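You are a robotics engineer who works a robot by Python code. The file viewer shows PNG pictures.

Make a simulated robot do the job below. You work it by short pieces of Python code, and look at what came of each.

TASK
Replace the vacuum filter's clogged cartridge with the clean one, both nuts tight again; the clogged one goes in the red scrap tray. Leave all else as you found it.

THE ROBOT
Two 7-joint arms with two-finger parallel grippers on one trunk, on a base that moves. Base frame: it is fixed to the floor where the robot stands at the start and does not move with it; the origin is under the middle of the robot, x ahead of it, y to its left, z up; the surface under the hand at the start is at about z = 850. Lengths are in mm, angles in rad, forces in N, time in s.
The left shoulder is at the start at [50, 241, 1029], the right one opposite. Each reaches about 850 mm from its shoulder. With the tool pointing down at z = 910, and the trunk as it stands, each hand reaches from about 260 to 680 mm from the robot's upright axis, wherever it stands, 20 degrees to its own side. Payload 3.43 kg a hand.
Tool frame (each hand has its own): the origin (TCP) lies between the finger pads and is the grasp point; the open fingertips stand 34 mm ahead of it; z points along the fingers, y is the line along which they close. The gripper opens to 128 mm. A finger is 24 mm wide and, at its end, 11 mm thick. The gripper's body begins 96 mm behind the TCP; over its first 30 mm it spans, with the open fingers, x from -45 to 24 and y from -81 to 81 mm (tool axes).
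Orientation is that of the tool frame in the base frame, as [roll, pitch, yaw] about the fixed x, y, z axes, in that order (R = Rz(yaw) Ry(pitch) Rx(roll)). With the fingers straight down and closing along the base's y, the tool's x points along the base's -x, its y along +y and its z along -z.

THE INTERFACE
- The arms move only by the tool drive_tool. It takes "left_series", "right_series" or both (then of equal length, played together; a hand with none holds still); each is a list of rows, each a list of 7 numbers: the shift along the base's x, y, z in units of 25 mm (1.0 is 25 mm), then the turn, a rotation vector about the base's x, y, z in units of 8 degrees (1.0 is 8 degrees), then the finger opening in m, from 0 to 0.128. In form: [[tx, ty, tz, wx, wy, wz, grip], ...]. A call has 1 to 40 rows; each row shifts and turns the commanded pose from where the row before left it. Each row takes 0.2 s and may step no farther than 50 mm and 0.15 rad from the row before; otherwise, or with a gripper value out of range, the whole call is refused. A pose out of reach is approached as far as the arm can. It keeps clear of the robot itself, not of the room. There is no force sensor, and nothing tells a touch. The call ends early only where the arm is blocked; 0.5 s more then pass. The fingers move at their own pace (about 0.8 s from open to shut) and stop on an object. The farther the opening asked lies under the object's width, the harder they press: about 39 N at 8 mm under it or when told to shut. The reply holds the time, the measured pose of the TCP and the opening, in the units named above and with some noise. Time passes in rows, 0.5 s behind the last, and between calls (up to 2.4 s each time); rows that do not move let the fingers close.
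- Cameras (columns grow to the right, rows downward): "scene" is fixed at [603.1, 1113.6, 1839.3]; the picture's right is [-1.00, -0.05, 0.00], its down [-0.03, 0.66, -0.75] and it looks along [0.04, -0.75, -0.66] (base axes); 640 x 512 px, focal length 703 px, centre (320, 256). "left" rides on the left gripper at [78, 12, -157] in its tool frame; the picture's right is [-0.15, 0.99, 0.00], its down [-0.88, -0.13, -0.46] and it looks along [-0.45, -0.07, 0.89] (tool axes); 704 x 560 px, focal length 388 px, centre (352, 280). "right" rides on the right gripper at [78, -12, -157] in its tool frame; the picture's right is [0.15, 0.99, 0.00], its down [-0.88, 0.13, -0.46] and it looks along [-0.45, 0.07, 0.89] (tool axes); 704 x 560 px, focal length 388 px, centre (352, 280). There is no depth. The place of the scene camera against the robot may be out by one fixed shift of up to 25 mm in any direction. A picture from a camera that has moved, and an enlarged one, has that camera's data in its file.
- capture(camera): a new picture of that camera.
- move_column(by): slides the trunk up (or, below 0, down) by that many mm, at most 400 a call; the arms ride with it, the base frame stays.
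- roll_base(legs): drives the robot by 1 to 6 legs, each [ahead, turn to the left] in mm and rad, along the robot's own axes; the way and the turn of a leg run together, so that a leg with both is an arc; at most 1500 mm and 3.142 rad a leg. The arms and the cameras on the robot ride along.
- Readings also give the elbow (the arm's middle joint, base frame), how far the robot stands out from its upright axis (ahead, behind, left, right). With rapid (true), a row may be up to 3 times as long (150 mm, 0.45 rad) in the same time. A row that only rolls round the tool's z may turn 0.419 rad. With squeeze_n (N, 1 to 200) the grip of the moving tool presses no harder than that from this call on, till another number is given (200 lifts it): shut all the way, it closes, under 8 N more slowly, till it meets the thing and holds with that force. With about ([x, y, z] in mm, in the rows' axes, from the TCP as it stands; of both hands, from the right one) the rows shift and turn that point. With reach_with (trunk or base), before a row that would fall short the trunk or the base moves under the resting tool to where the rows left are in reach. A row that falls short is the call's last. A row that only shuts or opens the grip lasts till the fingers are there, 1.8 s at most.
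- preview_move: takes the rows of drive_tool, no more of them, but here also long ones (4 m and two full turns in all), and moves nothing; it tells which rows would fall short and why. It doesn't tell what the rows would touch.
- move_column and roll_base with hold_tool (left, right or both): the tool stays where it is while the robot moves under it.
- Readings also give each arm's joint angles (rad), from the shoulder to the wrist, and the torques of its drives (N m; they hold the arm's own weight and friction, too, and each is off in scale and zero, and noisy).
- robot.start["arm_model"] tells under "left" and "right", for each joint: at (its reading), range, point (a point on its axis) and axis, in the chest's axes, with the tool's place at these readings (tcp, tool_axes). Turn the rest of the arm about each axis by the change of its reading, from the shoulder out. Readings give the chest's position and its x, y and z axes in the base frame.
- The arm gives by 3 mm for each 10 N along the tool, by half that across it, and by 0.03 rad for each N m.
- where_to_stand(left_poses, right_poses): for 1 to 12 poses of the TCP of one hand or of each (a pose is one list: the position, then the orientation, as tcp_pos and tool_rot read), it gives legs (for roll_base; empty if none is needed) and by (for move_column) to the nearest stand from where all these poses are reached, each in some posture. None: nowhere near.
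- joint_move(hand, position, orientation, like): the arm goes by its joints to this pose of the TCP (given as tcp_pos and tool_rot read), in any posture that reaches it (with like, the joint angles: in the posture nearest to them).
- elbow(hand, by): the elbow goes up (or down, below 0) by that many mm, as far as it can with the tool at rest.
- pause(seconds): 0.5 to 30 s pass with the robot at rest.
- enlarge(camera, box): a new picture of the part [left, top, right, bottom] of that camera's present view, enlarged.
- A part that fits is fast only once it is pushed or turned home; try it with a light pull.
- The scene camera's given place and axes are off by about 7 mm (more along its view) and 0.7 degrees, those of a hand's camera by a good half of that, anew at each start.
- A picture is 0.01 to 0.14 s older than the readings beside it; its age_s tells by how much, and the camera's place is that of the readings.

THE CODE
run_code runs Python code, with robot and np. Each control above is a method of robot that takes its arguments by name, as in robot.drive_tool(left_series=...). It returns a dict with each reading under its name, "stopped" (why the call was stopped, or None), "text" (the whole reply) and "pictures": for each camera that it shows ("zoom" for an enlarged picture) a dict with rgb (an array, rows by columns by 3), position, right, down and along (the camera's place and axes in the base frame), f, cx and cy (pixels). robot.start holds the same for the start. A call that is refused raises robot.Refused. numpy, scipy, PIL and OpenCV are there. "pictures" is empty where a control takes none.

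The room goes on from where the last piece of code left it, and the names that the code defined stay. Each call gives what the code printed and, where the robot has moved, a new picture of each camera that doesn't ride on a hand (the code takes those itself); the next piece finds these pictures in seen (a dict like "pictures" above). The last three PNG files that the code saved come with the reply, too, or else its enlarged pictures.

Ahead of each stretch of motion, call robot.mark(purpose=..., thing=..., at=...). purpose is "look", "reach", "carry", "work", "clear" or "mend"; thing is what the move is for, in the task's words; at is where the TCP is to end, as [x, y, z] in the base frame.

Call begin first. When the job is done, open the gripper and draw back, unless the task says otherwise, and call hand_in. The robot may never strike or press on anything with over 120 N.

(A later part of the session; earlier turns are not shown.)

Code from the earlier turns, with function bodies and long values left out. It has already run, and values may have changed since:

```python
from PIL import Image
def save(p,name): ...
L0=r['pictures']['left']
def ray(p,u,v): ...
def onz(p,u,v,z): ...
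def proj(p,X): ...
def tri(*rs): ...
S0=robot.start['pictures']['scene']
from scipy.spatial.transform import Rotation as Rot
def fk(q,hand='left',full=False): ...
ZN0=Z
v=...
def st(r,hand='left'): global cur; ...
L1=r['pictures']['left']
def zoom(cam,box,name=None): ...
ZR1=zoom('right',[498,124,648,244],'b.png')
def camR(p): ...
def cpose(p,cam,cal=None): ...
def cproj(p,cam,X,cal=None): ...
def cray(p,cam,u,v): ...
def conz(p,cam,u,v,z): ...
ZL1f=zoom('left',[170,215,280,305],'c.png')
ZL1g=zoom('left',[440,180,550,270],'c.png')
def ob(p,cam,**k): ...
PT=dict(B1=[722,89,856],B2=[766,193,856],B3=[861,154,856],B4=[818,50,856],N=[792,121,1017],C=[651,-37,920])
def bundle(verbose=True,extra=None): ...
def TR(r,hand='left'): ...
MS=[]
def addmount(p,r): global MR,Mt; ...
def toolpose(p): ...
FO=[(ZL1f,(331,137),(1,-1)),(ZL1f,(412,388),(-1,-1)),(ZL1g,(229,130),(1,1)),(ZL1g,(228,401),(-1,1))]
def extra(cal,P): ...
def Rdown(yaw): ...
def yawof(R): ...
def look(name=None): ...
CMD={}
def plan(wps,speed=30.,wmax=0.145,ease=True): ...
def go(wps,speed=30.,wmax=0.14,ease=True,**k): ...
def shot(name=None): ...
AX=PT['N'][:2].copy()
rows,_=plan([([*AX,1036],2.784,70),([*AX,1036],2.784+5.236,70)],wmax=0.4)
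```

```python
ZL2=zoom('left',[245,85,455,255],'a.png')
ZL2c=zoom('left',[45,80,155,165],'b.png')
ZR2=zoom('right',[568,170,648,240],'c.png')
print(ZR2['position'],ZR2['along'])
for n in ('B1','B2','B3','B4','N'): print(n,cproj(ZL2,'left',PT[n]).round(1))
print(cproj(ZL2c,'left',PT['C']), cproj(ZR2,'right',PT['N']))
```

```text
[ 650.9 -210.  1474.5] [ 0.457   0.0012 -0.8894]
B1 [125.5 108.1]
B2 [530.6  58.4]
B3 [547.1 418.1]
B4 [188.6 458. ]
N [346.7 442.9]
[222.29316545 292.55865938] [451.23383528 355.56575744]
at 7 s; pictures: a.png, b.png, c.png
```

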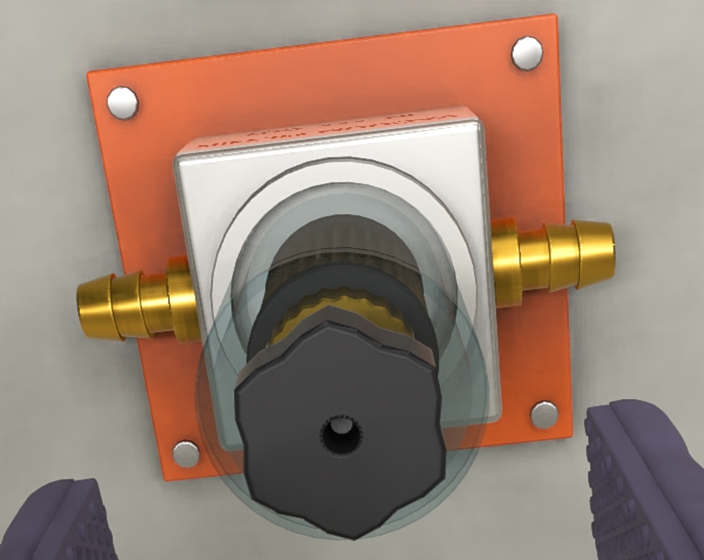

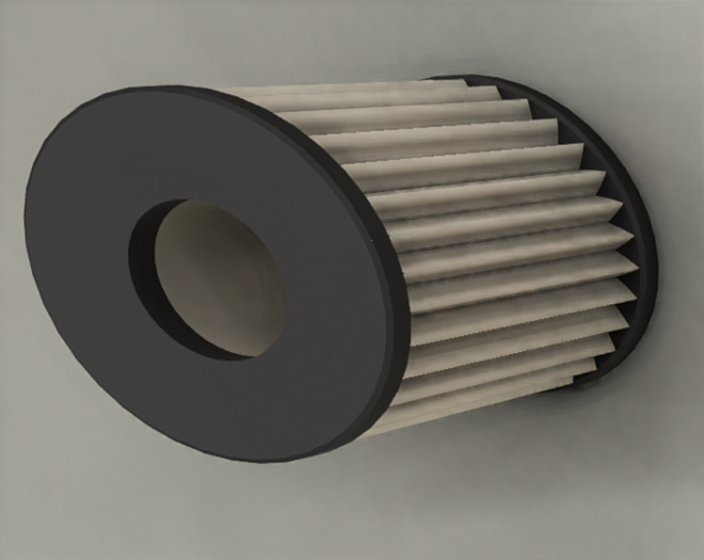

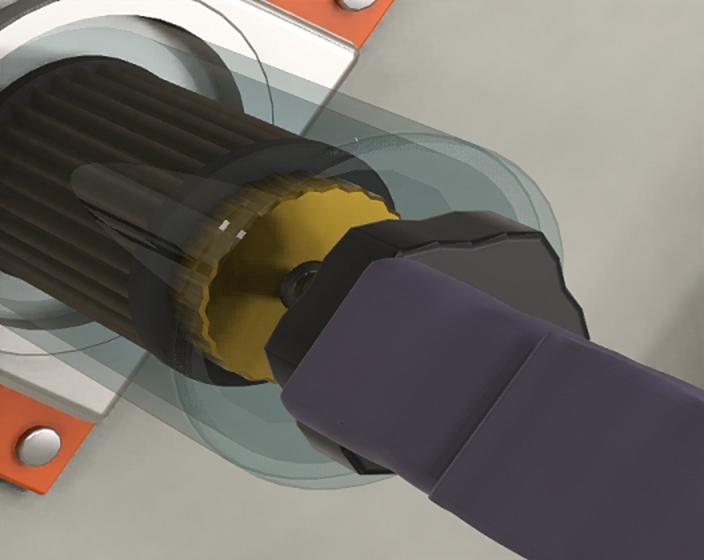

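```python
ob(ZL2,'left',B1=(122,102),B2=(526.5,53),B3=(544,414),B4=(186,454),N=(341.5,435))
ob(ZL2c,'left',C=(207,279))
D=bundle(True,extra)
for k,d in D.items(): print(k,d[:3].round(2),d[3:].round(4))
from PIL import ImageDraw
def overlay(p,cam,circles,name,pts=()):
    im=Image.fromarray(np.asarray(p['rgb']).astype(np.uint8)); d=ImageDraw.Draw(im)
    cols=['red','lime','cyan','yellow','magenta','orange','white','blue']
    for i,(c,rad) in enumerate(circles):
        a=np.linspace(0,2*np.pi,90); X=np.array(c,float)+np.stack([rad*np.cos(a),rad*np.sin(a),0*a],1)
        for u,v in cproj(p,cam,X): d.ellipse([u-.8,v-.8,u+.8,v+.8],fill=cols[i%8])
    for X in pts:
        u,v=cproj(p,cam,X); d.line([u-5,v,u+5,v],fill='red'); d.line([u,v-5,u,v+5],fill='red')
    im.save(name)
N=PT['N']; A=lambda z:[N[0],N[1],z]
circ=[(A(N[2]),21),(A(N[2]-15),21),(A(N[2]-15),30),(A(972),17),(A(958),21)]
overlay(ZN0,'scene',circ,'a.png'); overlay(ZR1,'right',circ,'b.png')
C=PT['C']; overlay(ZL2c,'left',[(C,21),(C,8.5),([C[0],C[1],850],21)],'c.png')
```

```text
left B1 [0.08 0.04]
left B2 [-0.07 -0.04]
left B4 [0.05 0.05]
left N [-0.07 -0.05]
right B1 [0.07 0.01]
right B2 [-0.15  0.02]
right B3 [-0.02 -0.08]
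right B4 [0.11 0.09]
right N [0.08 0.04]
scene B1 [ 0.07 -0.09]
scene B2 [-0.    0.04]
scene B3 [-0.08 -0.05]
scene N [0.06 0.11]
left B1 [ 0.16 -0.06]
left C [-0.12  0.17]
right B1 [-0.01 -0.07]
right C [-0.04  0.08]
scene C [-0.05 -0.02]
left C [-0.05 -0.21]
right C [-0.03 -0.09]
left B1 [-0.1  0.1]
left B2 [ 0.09 -0.05]
left B3 [ 0.03 -0.01]
left B4 [-0.12 -0.02]
left N [0.   0.06]
left C [ 0.13 -0.01]
cost 9.897676865863737
left [0.05 2.62 4.45] [-0.15  0.28  0.17]
right [ 0.7  -0.7  -4.07] [ 0.44  0.06 -0.1 ]
scene [ 8.13 15.1   7.85] [ 0.28 -0.   -0.11]
B1 [722.17  91.91 855.7 ] [0.82 0.74 1.63]
B2 [765.03 195.46 855.74] [0.89 0.83 1.64]
B3 [859.27 156.6  855.7 ] [0.97 0.82 1.65]
B4 [816.6   52.97 855.66] [0.86 0.77 1.64]
C [652.46 -34.5  918.97] [0.75 0.69 1.53]
N [ 791.13  123.8  1013.61] [0.73 0.52 1.49]
(np.float64(603.0), np.float64(137.2), np.float64(1358.7)) [-0.1  -0.29 -0.06] [ 0.0009 -0.0003  0.0002]
(np.float64(651.0), np.float64(-210.0), np.float64(1474.2)) [ 0.06 -0.03 -0.05] [0.0001 0.0002 0.    ]
(np.float64(317.5), np.float64(204.5), np.float64(1358.2)) [ 0.02  0.12 -0.06] [-0.0005  0.0001 -0.0002]
(np.float64(417.8), np.float64(-129.2), np.float64(1294.7)) [-0.06  0.02  0.01] [ 0.     -0.0002 -0.    ]
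(np.float64(724.7), np.float64(161.8), np.float64(1241.4)) [0.11 0.17 0.14] [-0.0004  0.0004  0.0001]
at 7 s; pictures: a.png, b.png, c.png
```

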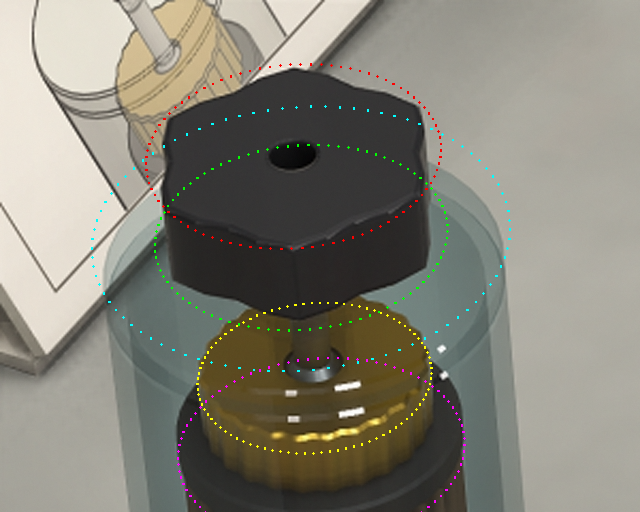

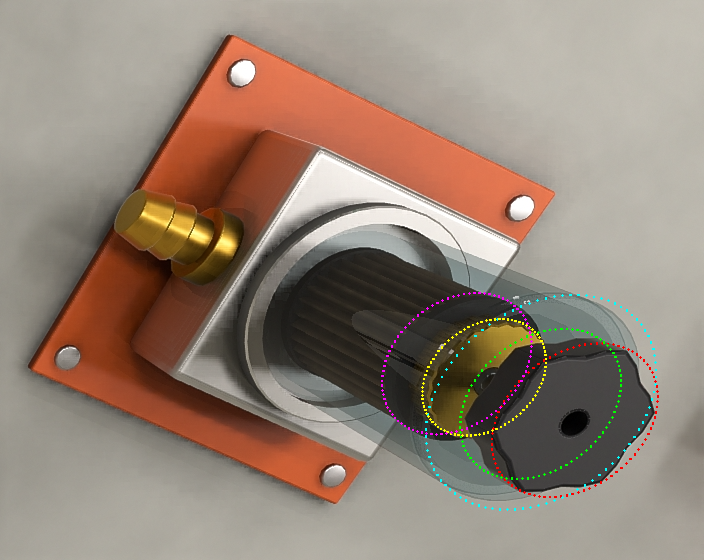

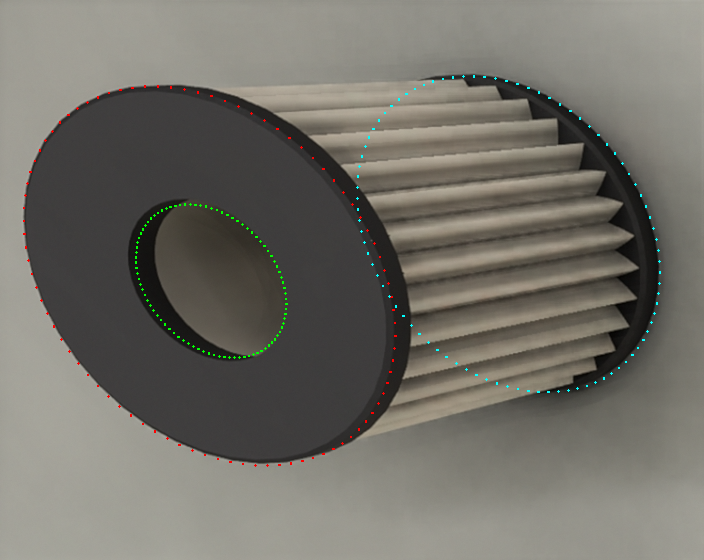

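```python
AX=np.array([791.1,123.8])
r=go([([AX[0]+0.2,AX[1]-0.5,1036.3],2.784,58)],speed=20)
p=shot(); ZL3=zoom('left',[270,170,430,298],'a.png')
print(cproj(ZL3,'left',PT['N']))
ZS3=zoom('scene',[210,200,280,256],'b.png')
```

```text
stopped None t 8.4 pos [792.4, 123.5, 1035.7] rot [-3.136, -0.001, 2.786] grip 58.2
  q [2.089, 0.63, -2.138, 1.559, -1.14, 1.353, -2.59] tau [13.08, -0.72, 5.41, -2.46, -0.01, -0.12, 0.06] elbow [594.8, 342.6, 1329.4]
  tool [ 791.8   123.98 1035.53] err [ 0.5   0.68 -0.77] rot err [-0.004   0.0036  0.0003]
[345.02733065 348.54177764]
at 8 s; pictures: scene, a.png, b.png
```

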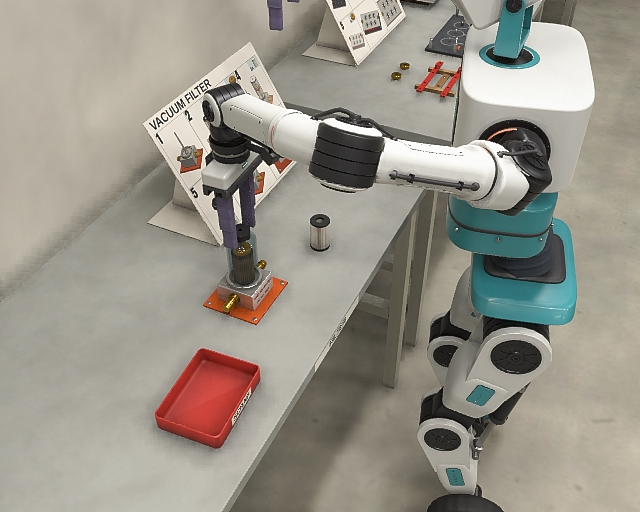

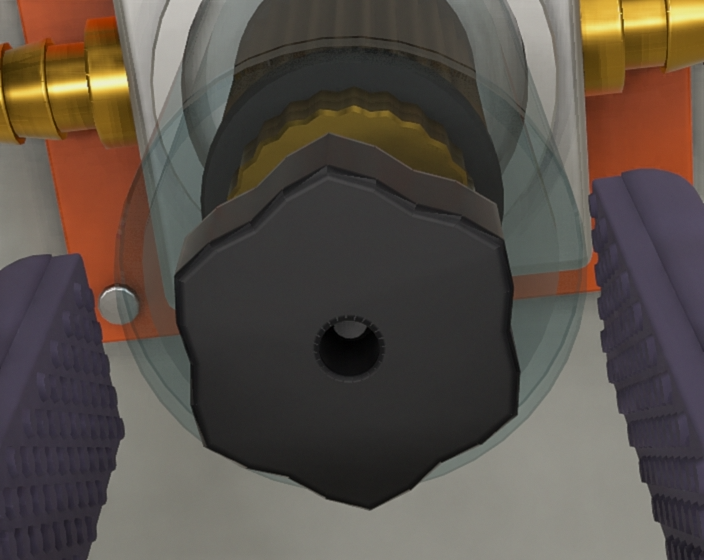

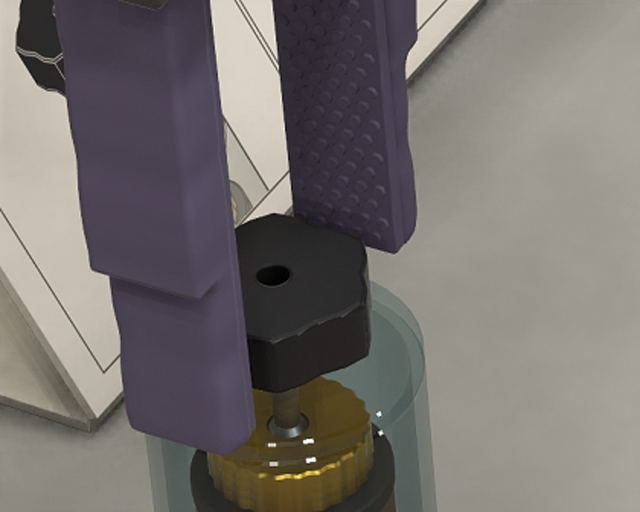

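```python
ob(ZL3,'left',N=(349,348)); ob(ZS3,'scene',N=(273,274))
D=bundle(False,extra)
t,R=toolpose(p)
tips=[t+R@np.array([sx*12,sy*29.6,34]) for sx in (1,-1) for sy in (1,-1)]+[t+R@np.array([sx*12,40.6,34]) for sx in (1,-1)]
N=PT['N']
overlay(ZS3,'scene',[(N,21),(N-[0,0,13],21),(N-[0,0,17],29)],'b.png',tips)
print(R.T@(N-t))
```

```text
cost 10.516514046322378
left [-0.21  2.91  4.51] [-0.14  0.33  0.2 ]
right [ 0.6  -0.65 -3.92] [ 0.43  0.07 -0.09]
scene [ 9.04 15.44  7.34] [ 0.28 -0.05 -0.08]
B1 [722.51  92.07 855.57] [0.73 0.64 1.6 ]
B2 [765.39 195.68 855.62] [0.8  0.69 1.62]
B3 [859.68 156.78 855.57] [0.87 0.69 1.62]
B4 [816.97  53.12 855.53] [0.76 0.67 1.61]
C [652.76 -34.4  918.77] [0.68 0.63 1.49]
N [ 791.42  123.84 1013.64] [0.68 0.46 1.48]
[ 0.26175195 -0.15145355 21.88362444]
at 8 s; pictures: b.png
```

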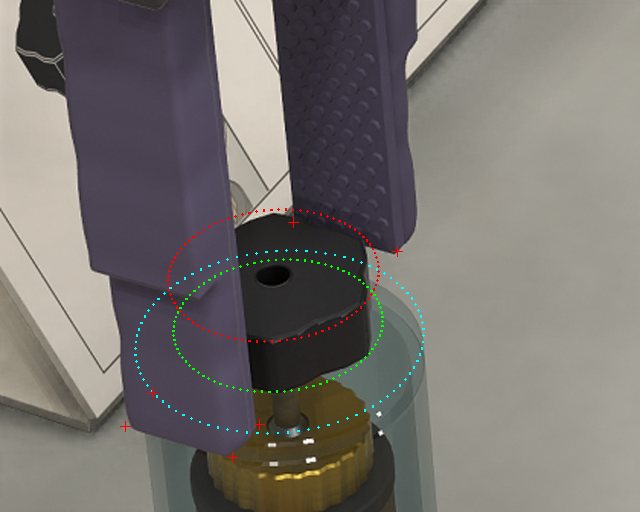

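```python
def rows_go(rows,**k):
    r=robot.drive_tool(left_series=rows,**k)
    for w in rows:
        CMD['p']=CMD['p']+np.array(w[:3])*25; CMD['R']=Rot.from_rotvec(np.array(w[3:6])*np.radians(8)).as_matrix()@CMD['R']
        CMD['yaw']+=w[5]*np.radians(8); CMD['g']=w[6]*1000
    st(r); return r
def grip(g,**k): return rows_go([[0,0,0,0,0,0,g/1000]],**k)
def turnrows(ang,dz,g,wmax=0.40,start=(0.3,0.65),end=(0.5,),dxy=(0,0)):
    n=max(0,int(np.ceil(abs(ang)/wmax-sum(start)-sum(end))))
    w=np.array(list(start)+[1]*n+list(end),float); w/=w.sum()
    return [[dxy[0]*f/25,dxy[1]*f/25,dz*f/25,0,0,ang*f/np.radians(8),g/1000] for f in w]
robot.mark(purpose='work',thing='black nut (unscrew)',at=[791.3,123.3,1037])
r=grip(0); p=shot(); ZG1=zoom('left',[290,195,410,291],'a.png')
rows=turnrows(np.radians(120),0.6,0,start=(0.15,0.3,0.6))
print(robot.preview_move(left_series=rows)['text'])
r=rows_go(rows); p=shot('c.png'); ZG2=zoom('left',[290,195,410,291],'b.png')
```

```text
stopped None t 9.4 pos [792.6, 123.5, 1035.6] rot [-3.136, 0.001, 2.786] grip 40.6
  q [2.089, 0.63, -2.138, 1.557, -1.14, 1.353, -2.59] tau [13.35, -1.03, 5.39, -2.27, 0.05, -0.06, 0.09] elbow [594.8, 342.6, 1329.4]
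  tool [ 792.08  123.87 1035.56] err [ 0.78  0.57 -0.74] rot err [-0.0045  0.0029  0.0007]
every row is in reach
stopped None t 11.4 pos [790.0, 124.1, 1035.8] rot [-3.137, 0.003, -1.405] grip 40.6
  q [2.126, 0.613, -2.189, 1.567, -1.115, 1.326, -0.499] tau [14.57, -1.65, 6.43, -2.5, 0.36, -0.72, 0.15] elbow [593.4, 340.3, 1338.0]
  tool [ 790.82  125.39 1036.1 ] err [-0.48  2.09 -0.8 ] rot err [ 0.0024 -0.0032  0.0018]
at 11 s; pictures: scene, a.png, c.png, b.png
```

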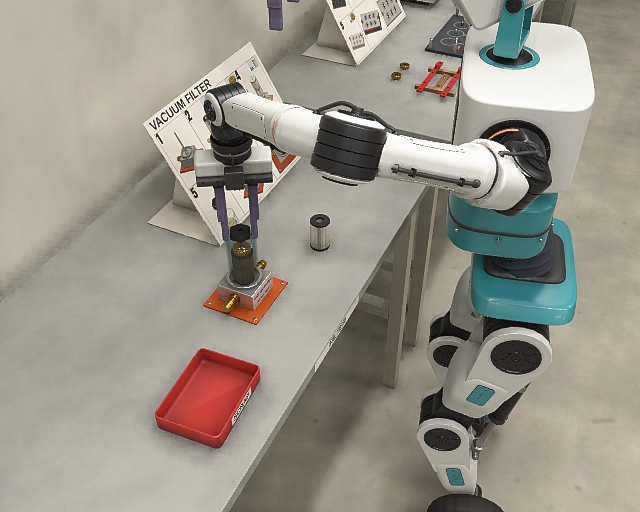

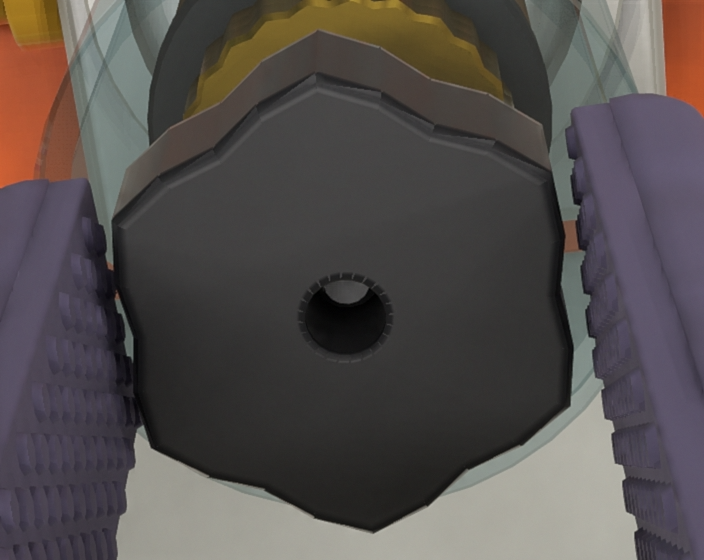

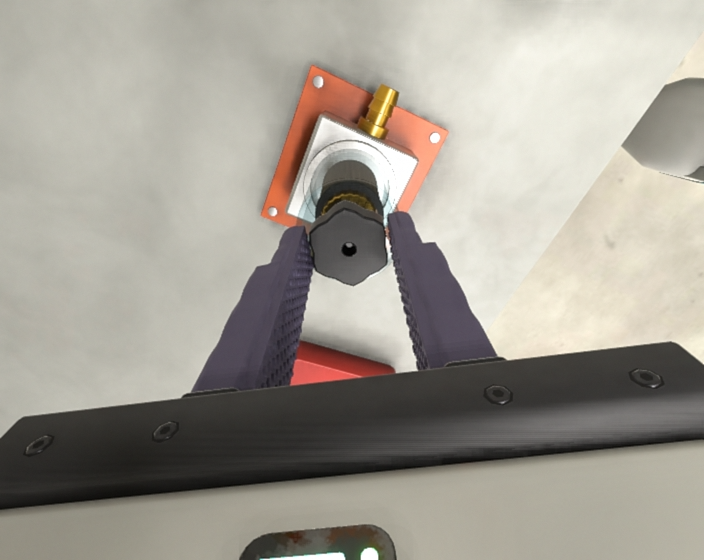

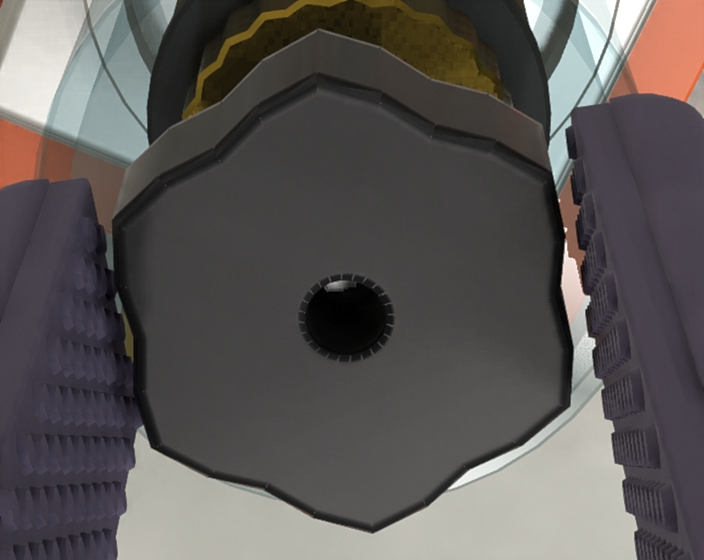

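```python
ZL4=zoom('left',[245,55,465,230],'a.png'); ZS4=zoom('scene',[210,200,280,256],'b.png')
for n in ('B1','B2','B3','B4','N'): print(n,cproj(ZL4,'left',PT[n]).round(1))
print(cproj(ZS4,'scene',PT['N']))
def blob(p,uv,rad=16):
    im=np.asarray(p['rgb']).astype(float); u,v=int(uv[0]),int(uv[1])
    sub=im[max(v-2*rad,0):v+2*rad,max(u-2*rad,0):u+2*rad]
    m=(sub[...,0]-sub[...,2])<0.3*sub[...,0]
    from scipy import ndimage as ni
    lab,n=ni.label(m); k=lab[min(2*rad,v),min(2*rad,u)]
    yy,xx=np.nonzero(lab==k); return np.array([xx.mean()+max(u-2*rad,0)+.5,yy.mean()+max(v-2*rad,0)+.5]),len(xx)
for n in ('B2','B3','B4'): print(n,blob(ZL4,cproj(ZL4,'left',PT[n])))
for n in ('B1','B2','B3','B4'): print(n,blob(ZL2,cproj(ZL2,'left',PT[n])))
```

```text
B1 [605.8 264.4]
B2 [418.3 634.7]
B3 [ 86.1 500.1]
B4 [232.3  84.6]
N [331.5 612.3]
[273.47770626 274.80827009]
Traceback (most recent call last):
  File "code18", line 12, in <module>
    for n in ('B2','B3','B4'): print(n,blob(ZL4,cproj(ZL4,'left',PT[n])))
                                       ~~~~^^^^^^^^^^^^^^^^^^^^^^^^^^^^^
  File "code18", line 10, in blob
    lab,n=ni.label(m); k=lab[min(2*rad,v),min(2*rad,u)]
                         ~~~^^^^^^^^^^^^^^^^^^^^^^^^^^^
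IndexError: index 32 is out of bounds for axis 0 with size 0
at 11 s; pictures: a.png, b.png
```

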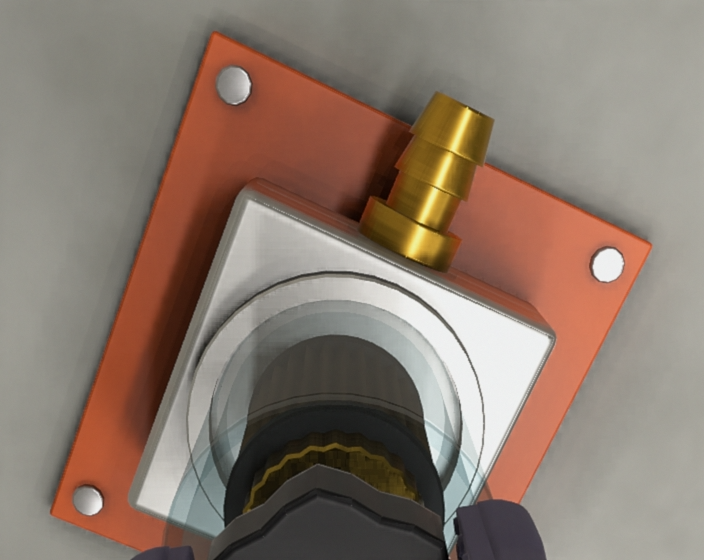

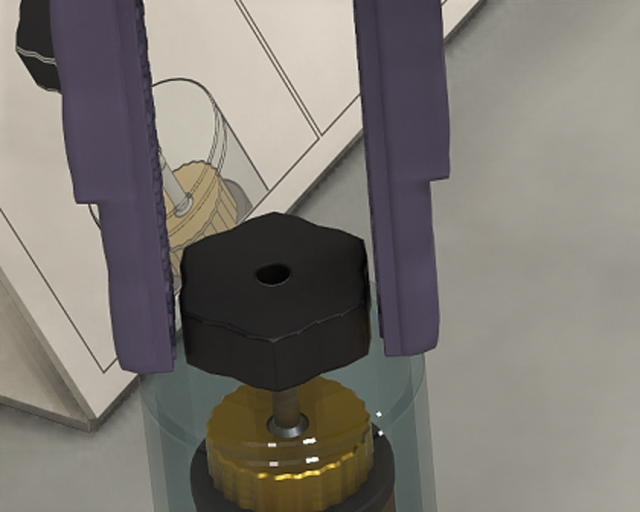

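```python
ob(ZL4,'left',B1=(607.3,264.5),B3=(88,499.3),B4=(234,84.7))
ob(ZG1,'left',N=(346,317)); ob(ZG2,'left',N2=(346.5,317.5)); PT['N2']=PT['N']+[0,0,.4]
def extra2(cal,P):
    return extra(cal,P)+list((P['N2']-P['N']-[0,0,0.35])/[0.1,0.1,0.2])
D=bundle(False,extra2)
for k,d in D.items(): print(k,d[:3].round(2),d[3:].round(4))
t,R=toolpose(p); print(R.T@(PT['N2']-t))
import cv2
def shift(pa,pb,box):
    a=np.asarray(pa['rgb']).astype(np.float32).mean(2); b=np.asarray(pb['rgb']).astype(np.float32).mean(2)
    x0,y0,x1,y1=box; T=a[y0:y1,x0:x1]; m=cv2.matchTemplate(b,T,cv2.TM_CCOEFF_NORMED); _,mx,_,(x,y)=cv2.minMaxLoc(m)
    f=lambda l,c,r:0.5*(l-r)/(l-2*c+r)
    return x+f(m[y,x-1],m[y,x],m[y,x+1])-x0,y+f(m[y-1,x],m[y,x],m[y+1,x])-y0,mx
print(shift(ZS3,ZS4,(250,255,300,295)),shift(ZS3,ZS4,(250,360,340,400)),shift(ZS3,ZS4,(260,410,340,490)))
print(cproj(ZS4,'scene',PT['N']+[0,0,1])-cproj(ZS4,'scene',PT['N']))
```

```text
cost 14.788905280932092
left [0.39 2.27 3.92] [-0.28  0.24  0.09]
right [ 1.83 -0.3  -5.42] [ 0.37 -0.04 -0.19]
scene [ 9.88 16.69 10.12] [ 0.37 -0.09 -0.08]
B1 [722.47  91.95 856.91] [0.32 0.3  1.12]
B2 [765.09 195.38 856.96] [0.34 0.34 1.13]
B3 [859.19 156.54 856.91] [0.38 0.35 1.14]
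B4 [816.76  53.16 856.89] [0.34 0.34 1.13]
C [652.84 -34.25 920.11] [0.43 0.41 1.04]
N [ 790.95  124.33 1014.92] [0.24 0.23 0.93]
N2 [ 790.95  124.38 1015.36] [0.25 0.24 0.93]
(np.float64(603.0), np.float64(137.2), np.float64(1358.7)) [ 0.07 -0.35 -0.08] [0.0011 0.     0.0002]
(np.float64(651.0), np.float64(-210.0), np.float64(1474.2)) [ 0.18 -0.02 -0.09] [ 0.0001  0.0006 -0.0001]
(np.float64(317.5), np.float64(204.5), np.float64(1358.2)) [ 0.04  0.04 -0.02] [-0.0001  0.0002 -0.0002]
(np.float64(417.8), np.float64(-129.2), np.float64(1294.7)) [-0.16  0.02  0.04] [ 0.     -0.0006  0.    ]
(np.float64(724.7), np.float64(161.8), np.float64(1241.4)) [0.27 0.12 0.09] [-0.0003  0.0004  0.0001]
(np.float64(723.5), np.float64(163.0), np.float64(1192.2)) [-0.18  0.1   0.01] [-0.0001 -0.0002 -0.    ]
(np.float64(791.8), np.float64(46.4), np.float64(1192.6)) [-0.02 -0.08 -0.  ] [-0.0004 -0.0001 -0.0001]
(np.float64(723.6), np.float64(163.0), np.float64(1192.2)) [-0.11  0.07  0.  ] [-0.0001 -0.0001 -0.    ]
[ 1.05543473  0.11939302 20.7336935 ]
(np.float32(-0.3293152), np.float32(-1.4073792), 0.9572162628173828) (np.float32(-0.7105713), np.float32(-0.8340149), 0.9256855249404907) (np.float32(0.26953125), np.float32(-0.025482178), 0.9603055119514465)
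[-0.37341045 -3.9078714 ]
at 11 s; pictures: none, as the robot has not moved
```

```python
AX=np.array([790.95,124.33])
def axturn(ang,zend,g,d0=None,d1=(0,0),wmax=0.40,start=(0.4,),end=(0.5,),bias=(0,0)):
    """turn about AX; d = axis position in the tool's xy"""
    n=max(0,int(np.ceil(abs(ang)/wmax-sum(start)-sum(end))))
    w=np.array(list(start)+[1]*n+list(end),float); s=np.cumsum(w)/w.sum()
    p0=CMD['p'].copy(); y0=CMD['yaw']; z0=p0[2]; rows=[]; sp=0
    def at(y): return AX+np.array(bias)-(Rdown(y)@np.array([d1[0],d1[1],0]))[:2]
    e0=p0[:2]-at(y0)
    for f in s:
        y=y0+ang*f; p=np.array([*(at(y)+e0*max(0,1-f*len(s)/2.5)),z0+(zend-z0)*f])
        rows.append(list((p-p0)/25)+[0,0,ang*(f-sp)/np.radians(8),g/1000]); p0=p; sp=f
    return rows
def nutrise(name=None):
    Z=zoom('scene',[210,200,280,256],name); return Z
r=rows_go(axturn(np.radians(180),1038.6,0,d1=(1.05,0.12),bias=(0,-0.3)))
p=shot(); ZG3=zoom('left',[290,195,410,291],'a.png'); ZS5=nutrise('b.png')
print(shift(ZS3,ZS5,(250,255,300,295)),shift(ZS3,ZS5,(250,360,340,400)))
```

```text
stopped None t 13.5 pos [790.3, 122.6, 1035.9] rot [-3.138, 0.002, 1.732] grip 40.6
  q [2.162, 0.59, -2.244, 1.56, -1.061, 1.295, 2.611] tau [15.71, -0.5, 6.15, -2.4, 0.21, 0.23, 0.11] elbow [590.4, 336.2, 1344.0]
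  tool [ 791.93  123.01 1036.72] err [ 0.92  0.03 -1.88] rot err [-0.0031  0.0052 -0.0027]
(np.float32(-0.5072174), np.float32(-3.2046356), 0.9567498564720154) (np.float32(-3.0596619), np.float32(-2.0871887), 0.910630464553833)
at 14 s; pictures: scene, a.png, b.png
```

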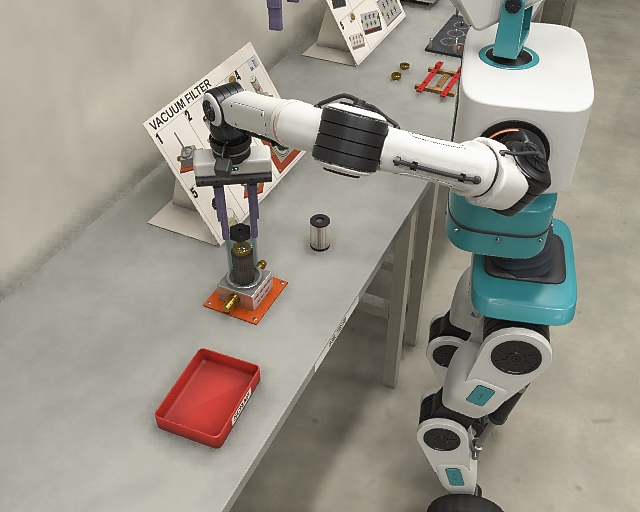

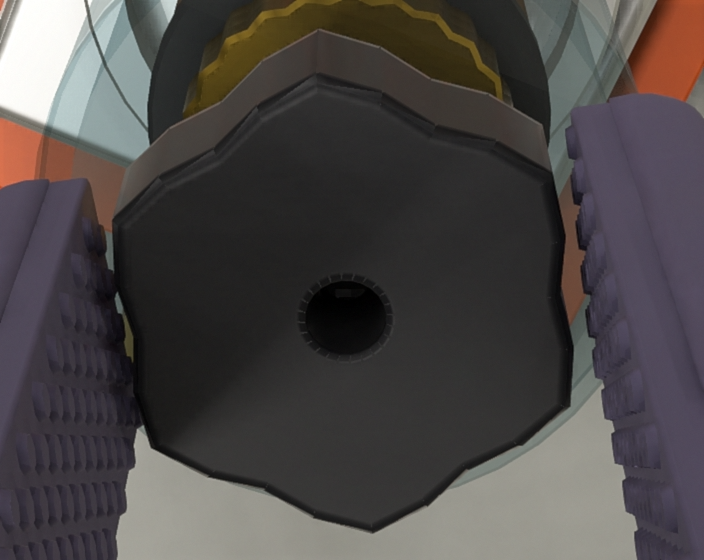

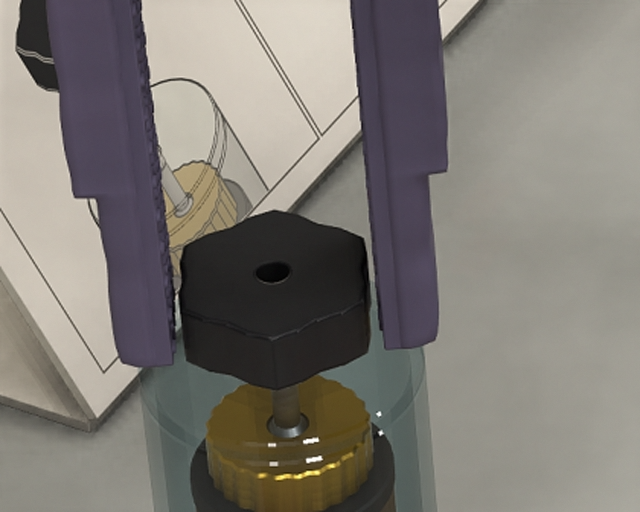

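```python
def rows_state(rows):
    for w in rows:
        CMD['p']=CMD['p']+np.array(w[:3])*25; CMD['R']=Rot.from_rotvec(np.array(w[3:6])*np.radians(8)).as_matrix()@CMD['R']
        CMD['yaw']+=w[5]*np.radians(8); CMD['g']=w[6]*1000
def chain(*fs):
    sv=dict(CMD); rows=[]
    for f in fs:
        x=f(); rows_state(x); rows+=x
    CMD.update(sv); return rows
G=lambda g:[[0,0,0,0,0,0,g/1000]]
BIAS=(-0.4,-0.4)
def cycle(ang,zgrip,zend,gopen,wmax=0.41,back=None):
    back=-ang if back is None else back
    return chain(lambda:G(gopen),lambda:axturn(back,zgrip,gopen,bias=BIAS,wmax=wmax),lambda:G(0),lambda:axturn(ang,zend,0,bias=BIAS,wmax=wmax))
S300=np.radians(300)
rows=cycle(S300,1037.3,1039.8,52); print(len(rows))
r=rows_go(rows)
p=shot(); ZG4=zoom('left',[290,195,410,291],'a.png'); ZS6=nutrise('b.png')
print(shift(ZS3,ZS6,(250,255,300,295)))
```

```text
30
stopped None t 21.2 pos [789.4, 124.8, 1038.7] rot [-3.139, -0.004, 1.734] grip 40.6
  q [2.145, 0.604, -2.211, 1.562, -1.089, 1.319, 2.623] tau [15.6, -1.26, 5.99, -2.22, 0.28, 0.39, 0.15] elbow [593.6, 339.0, 1339.1]
  tool [ 790.45  124.53 1038.33] err [-0.1   0.6  -1.47] rot err [ 0.0026  0.0008 -0.0046]
(np.float32(-0.8751068), np.float32(-6.452957), 0.949138343334198)
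at 21 s; pictures: scene, a.png, b.png
```

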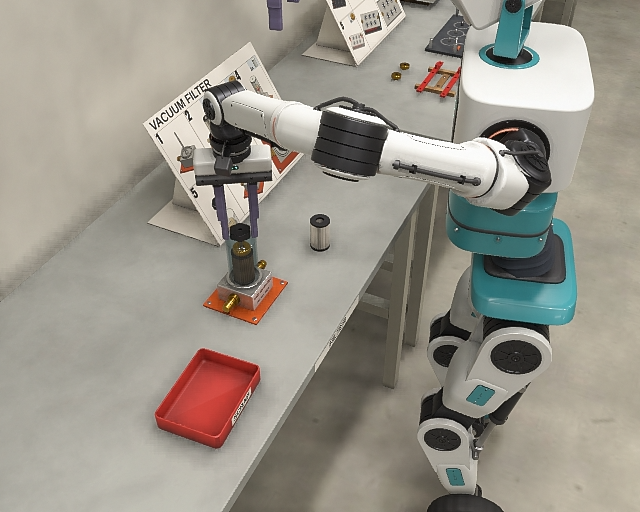

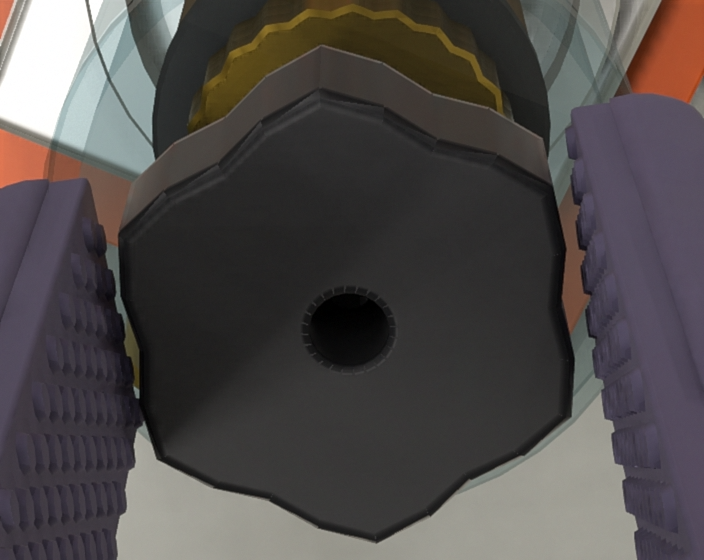

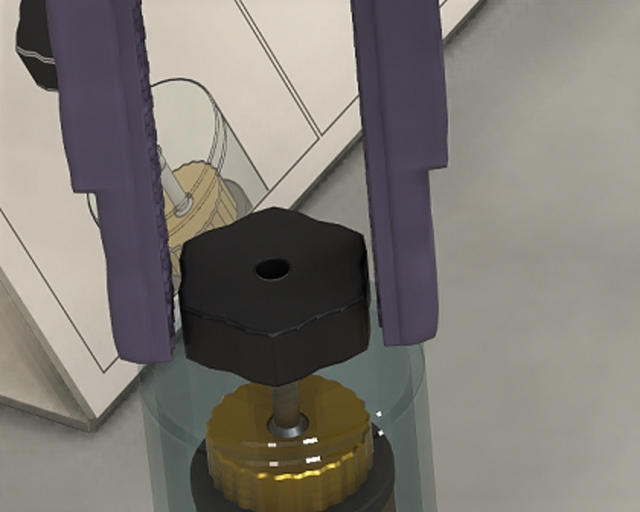

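```python
r=rows_go(cycle(S300,1037.8,1040.8,52))
p=shot(); ZG4=zoom('left',[290,195,410,291],'a.png'); ZS6=nutrise('b.png')
print(np.array(shift(ZS3,ZS6,(250,255,300,295)))/[1,-3.9,1])
```

```text
stopped None t 28.4 pos [789.3, 124.8, 1038.3] rot [3.141, -0.004, 1.738] grip 40.6
  q [2.142, 0.606, -2.208, 1.566, -1.096, 1.319, 2.634] tau [15.37, -0.93, 6.66, -2.07, 0.49, -0.11, 0.18] elbow [593.6, 339.0, 1339.1]
  tool [ 789.23  124.92 1037.89] err [-1.32  0.99 -2.91] rot err [ 0.0028 -0.0003  0.0005]
[-0.90837097  2.54442655  0.95724589]
at 28 s; pictures: scene, a.png, b.png
```

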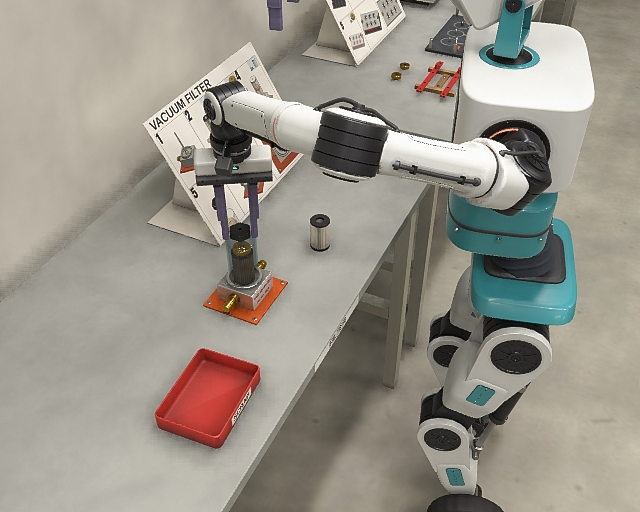

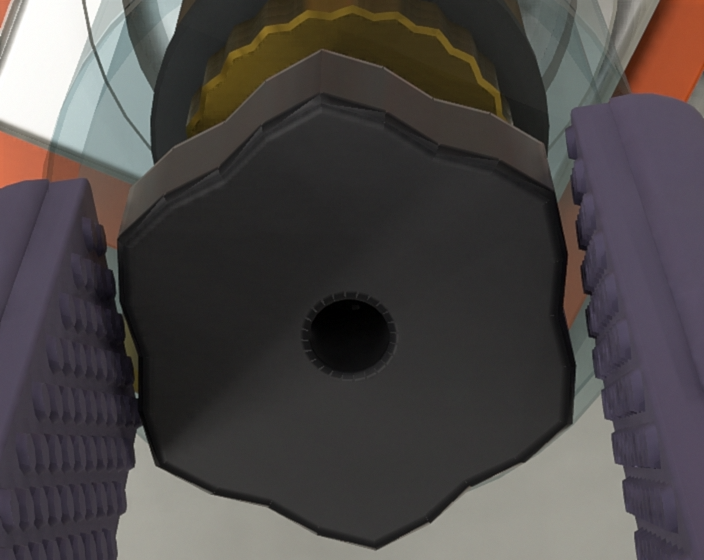

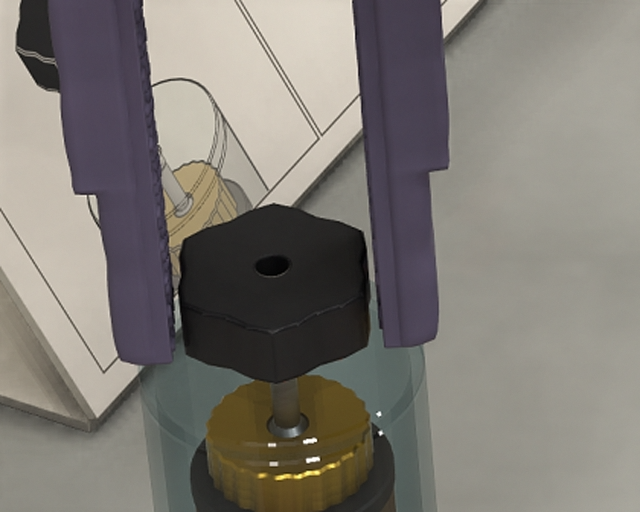

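```python
r=rows_go(cycle(S300,1038.8,1041.8,52))
p=shot(); ZG4=zoom('left',[290,195,410,291],'a.png'); ZS6=nutrise('b.png')
print(np.array(shift(ZS3,ZS6,(250,255,300,295)))/[1,-3.9,1])
```

```text
stopped None t 36.2 pos [789.6, 124.7, 1038.3] rot [-3.14, -0.004, 1.738] grip 40.6
  q [2.145, 0.606, -2.213, 1.566, -1.093, 1.318, 2.63] tau [15.08, -1.68, 6.81, -1.93, 0.76, -0.49, 0.15] elbow [593.6, 339.0, 1339.1]
  tool [ 789.75  125.58 1039.43] err [-0.8   1.65 -2.37] rot err [ 0.002  -0.0008  0.0019]
[-1.30706787  3.38866405  0.95158398]
at 36 s; pictures: scene, a.png, b.png
```

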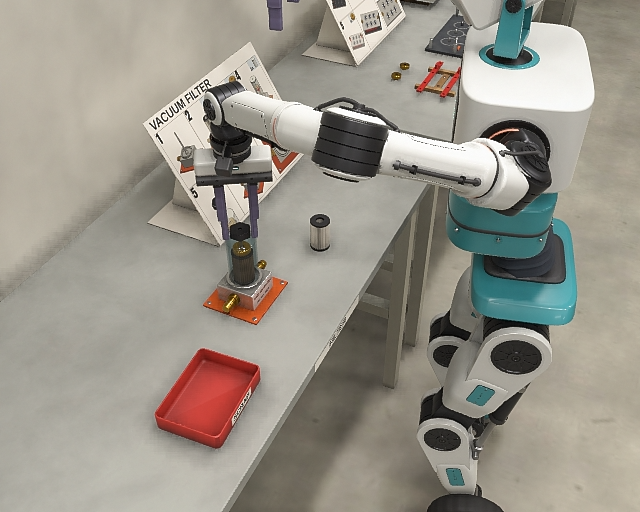

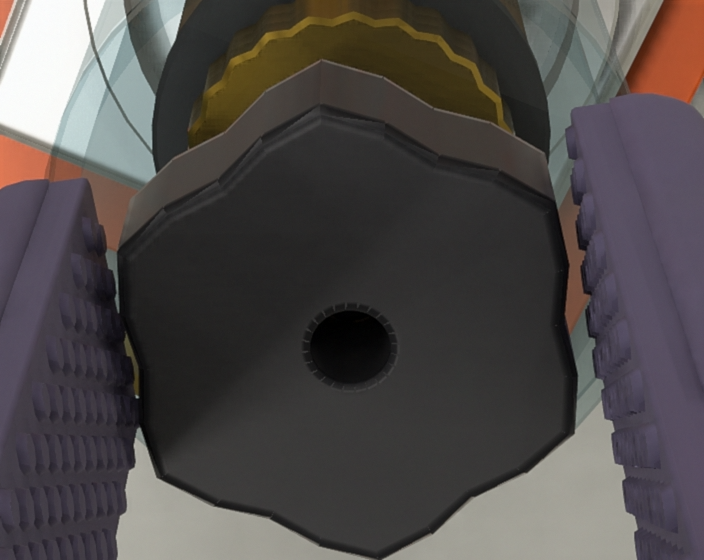

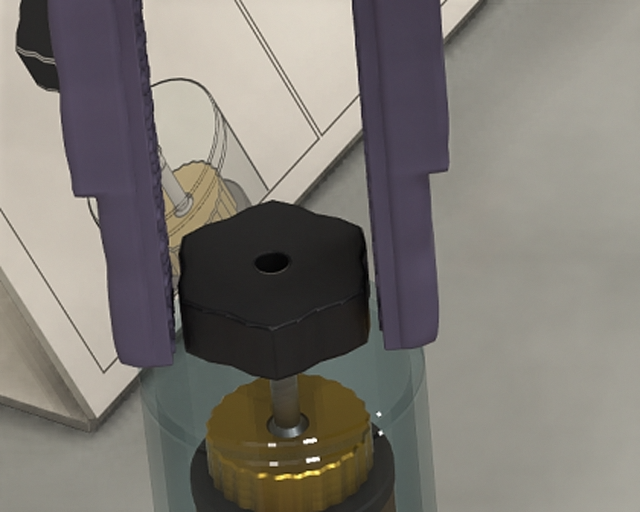

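```python
BIAS=(0,-0.6)
r=rows_go(cycle(S300,1040.0,1043.3,52))
p=shot(); ZG4=zoom('left',[290,195,410,291],'a.png'); ZS6=nutrise('b.png')
print(np.array(shift(ZS3,ZS6,(250,255,300,295)))/[1,-3.9,1])
```

```text
stopped None t 43.9 pos [791.0, 123.6, 1041.9] rot [3.141, -0.004, 1.738] grip 40.7
  q [2.142, 0.609, -2.194, 1.562, -1.098, 1.335, 2.635] tau [13.24, -0.6, 5.39, -2.16, 0.03, 0.01, 0.05] elbow [592.9, 342.0, 1341.3]
  tool [ 791.26  124.43 1042.23] err [ 0.31  0.7  -1.07] rot err [ 0.0042 -0.0012  0.0024]
[-2.49354553  6.71069414  0.96093446]
at 44 s; pictures: scene, a.png, b.png
```

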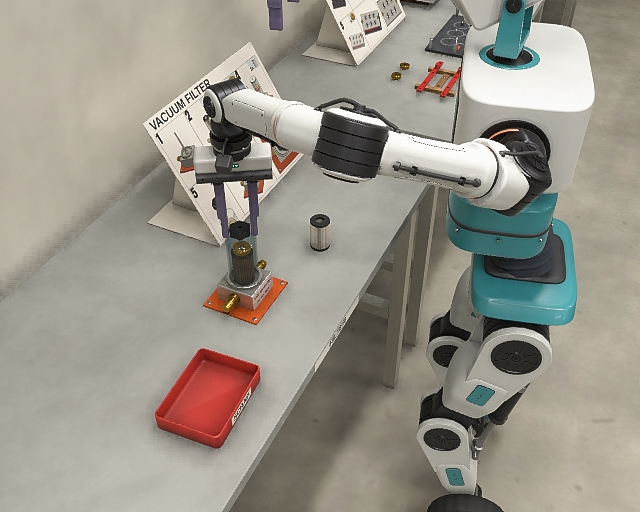

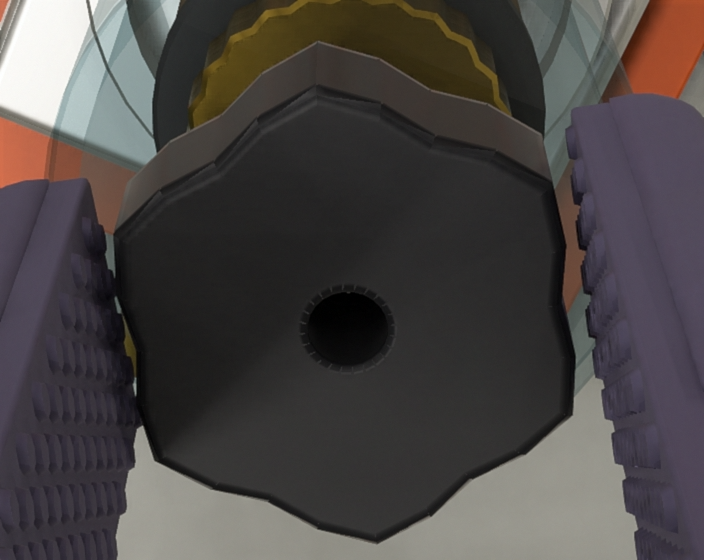

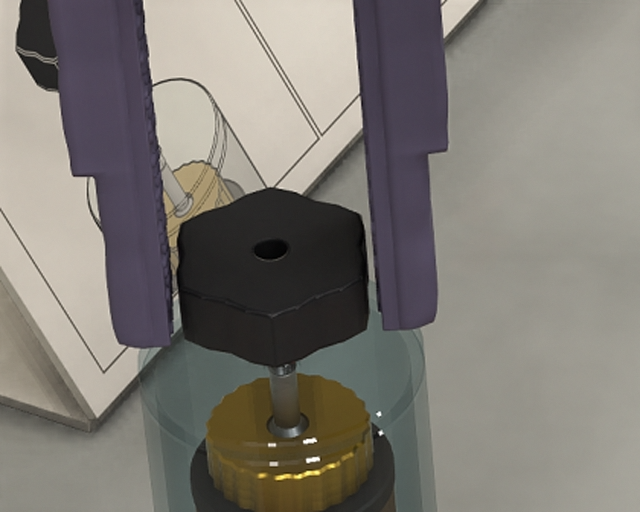

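```python
e1=conz(L1,'left',0,17,851); e2=conz(L1,'left',704,94,851)
ev=(e2-e1)[:2]; ev/=np.linalg.norm(ev); nv=np.array([ev[1],-ev[0]])
UV=lambda X:np.array([np.array(X)[:2]@nv,np.array(X)[:2]@ev]).round(1)
XY=lambda u,v:u*nv+v*ev
print(nv,UV(e1),UV(e2),'filter',UV(AX),'clean',UV(PT['C']))
for uv in [(536,140),(677,146),(645,241),(518,222)]: print('tray',UV(conz(L1,'left',*uv,880)))
for uv in [(201,349),(261,367),(219,437),(155,411)]: print('tray s',UV(conz(S0,'scene',*uv,880)))
FREE_BLACK=dict(CMD)
SB=XY(562,505); SW=XY(566,322); SR=XY(552,418)
print(SB,SW,SR)
rows,_=plan([([*CMD['p'][:2],1068],CMD['yaw'],0),([*(0.3*AX+0.7*SB),1060],6.6,0),([*SB,1000],5.4,0),([*SB,915],4.35,0)],speed=[12,30,30,30],wmax=0.38)
print(len(rows),robot.preview_move(left_series=rows)['text'])
```

```text
[ 0.92627121 -0.3768576 ] [487.2 -27.9] [487.2 772.1] filter [685.8 413.2] clean [617.6 214.3]
tray [553.4 576.9]
tray [544.3 744.7]
tray [663.2 760. ]
tray [653.2 585.1]
tray s [672.9 592.7]
tray s [556.9 583.8]
tray s [548.2 736.8]
tray s [668.5 738.2]
[710.87750649 255.97298837] [645.6176505   84.95792705] [668.8281832  179.15596934]
13 every row is in reach
at 44 s; pictures: scene
```

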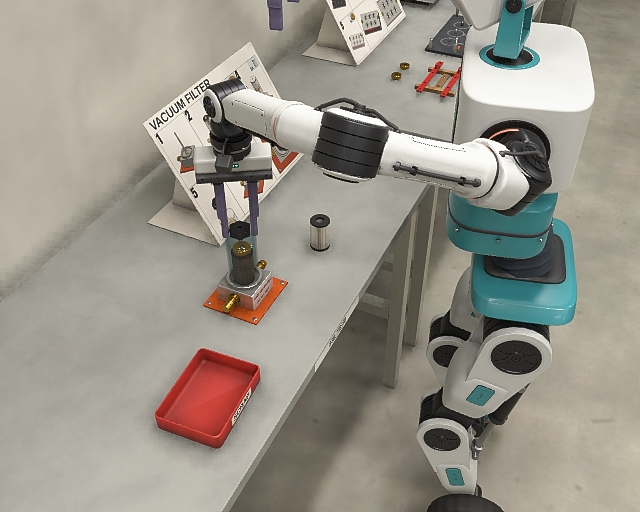

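```python
SB=XY(562,497)
robot.mark(purpose='carry',thing='black nut',at=[*SB,886])
r=go([([*CMD['p'][:2],1068],CMD['yaw'],0),([*(0.3*AX+0.7*SB),1060],6.6,0),([*SB,1000],5.4,0),([*SB,903],4.35,0)],speed=[10,30,30,28],wmax=0.38)
p=shot('c.png'); P5=p
u,v=cproj(S0,'scene',[*SB,870]); ZS7=zoom('scene',[u-35,v-28,u+35,v+28],'a.png')
ZS8=zoom('scene',[210,215,280,271],'b.png')
```

```text
Traceback (most recent call last):
  File "code26", line 4, in <module>
    r=go([([*CMD['p'][:2],1068],CMD['yaw'],0),([*(0.3*AX+0.7*SB),1060],6.6,0),([*SB,1000],5.4,0),([*SB,903],4.35,0)],speed=[10,30,30,28],wmax=0.38)
  File "code12", line 40, in go
    r=robot.drive_tool(left_series=rows,**k); CMD.update(end); st(r)
Refused: row 4 steps farther than a row can; nothing moved
at 44 s; pictures: scene
```

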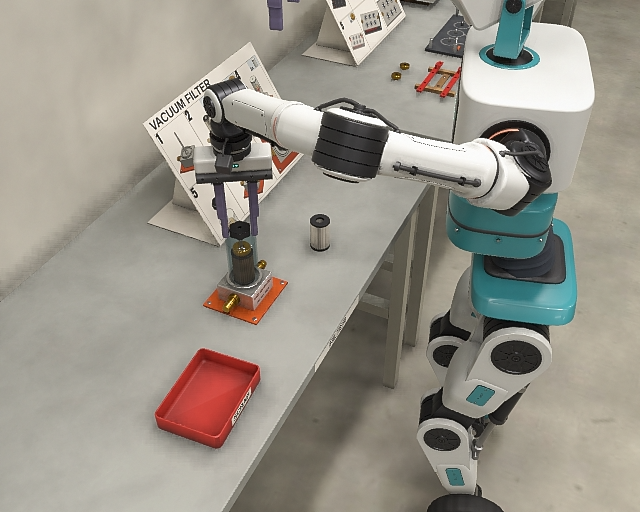

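```python
robot.mark(purpose='carry',thing='black nut',at=[*SB,886])
r=go([([*CMD['p'][:2],1068],CMD['yaw'],0),([*(0.3*AX+0.7*SB),1060],7.25,0),([*SB,1000],6.65,0),([*SB,903],5.65,0)],speed=[10,30,30,28],wmax=0.145)
p=shot('c.png'); P5=p
u,v=cproj(S0,'scene',[*SB,870]); ZS7=zoom('scene',[u-35,v-28,u+35,v+28],'a.png')
ZS8=zoom('scene',[210,215,280,271],'b.png')
```

```text
stopped None t 48.4 pos [708.8, 249.4, 900.0] rot [3.14, 0.0, -0.64] grip 40.7
  q [1.847, 1.143, -2.143, 1.953, -1.581, 1.232, 0.284] tau [9.23, -0.99, 5.86, -0.14, 0.1, -0.01, 0.07] elbow [522.7, 465.5, 1234.8]
  tool [708.12 251.1  899.71] err [ 0.26  2.54 -3.29] rot err [-0.0014  0.0018 -0.007 ]
at 48 s; pictures: scene, c.png, a.png, b.png
```

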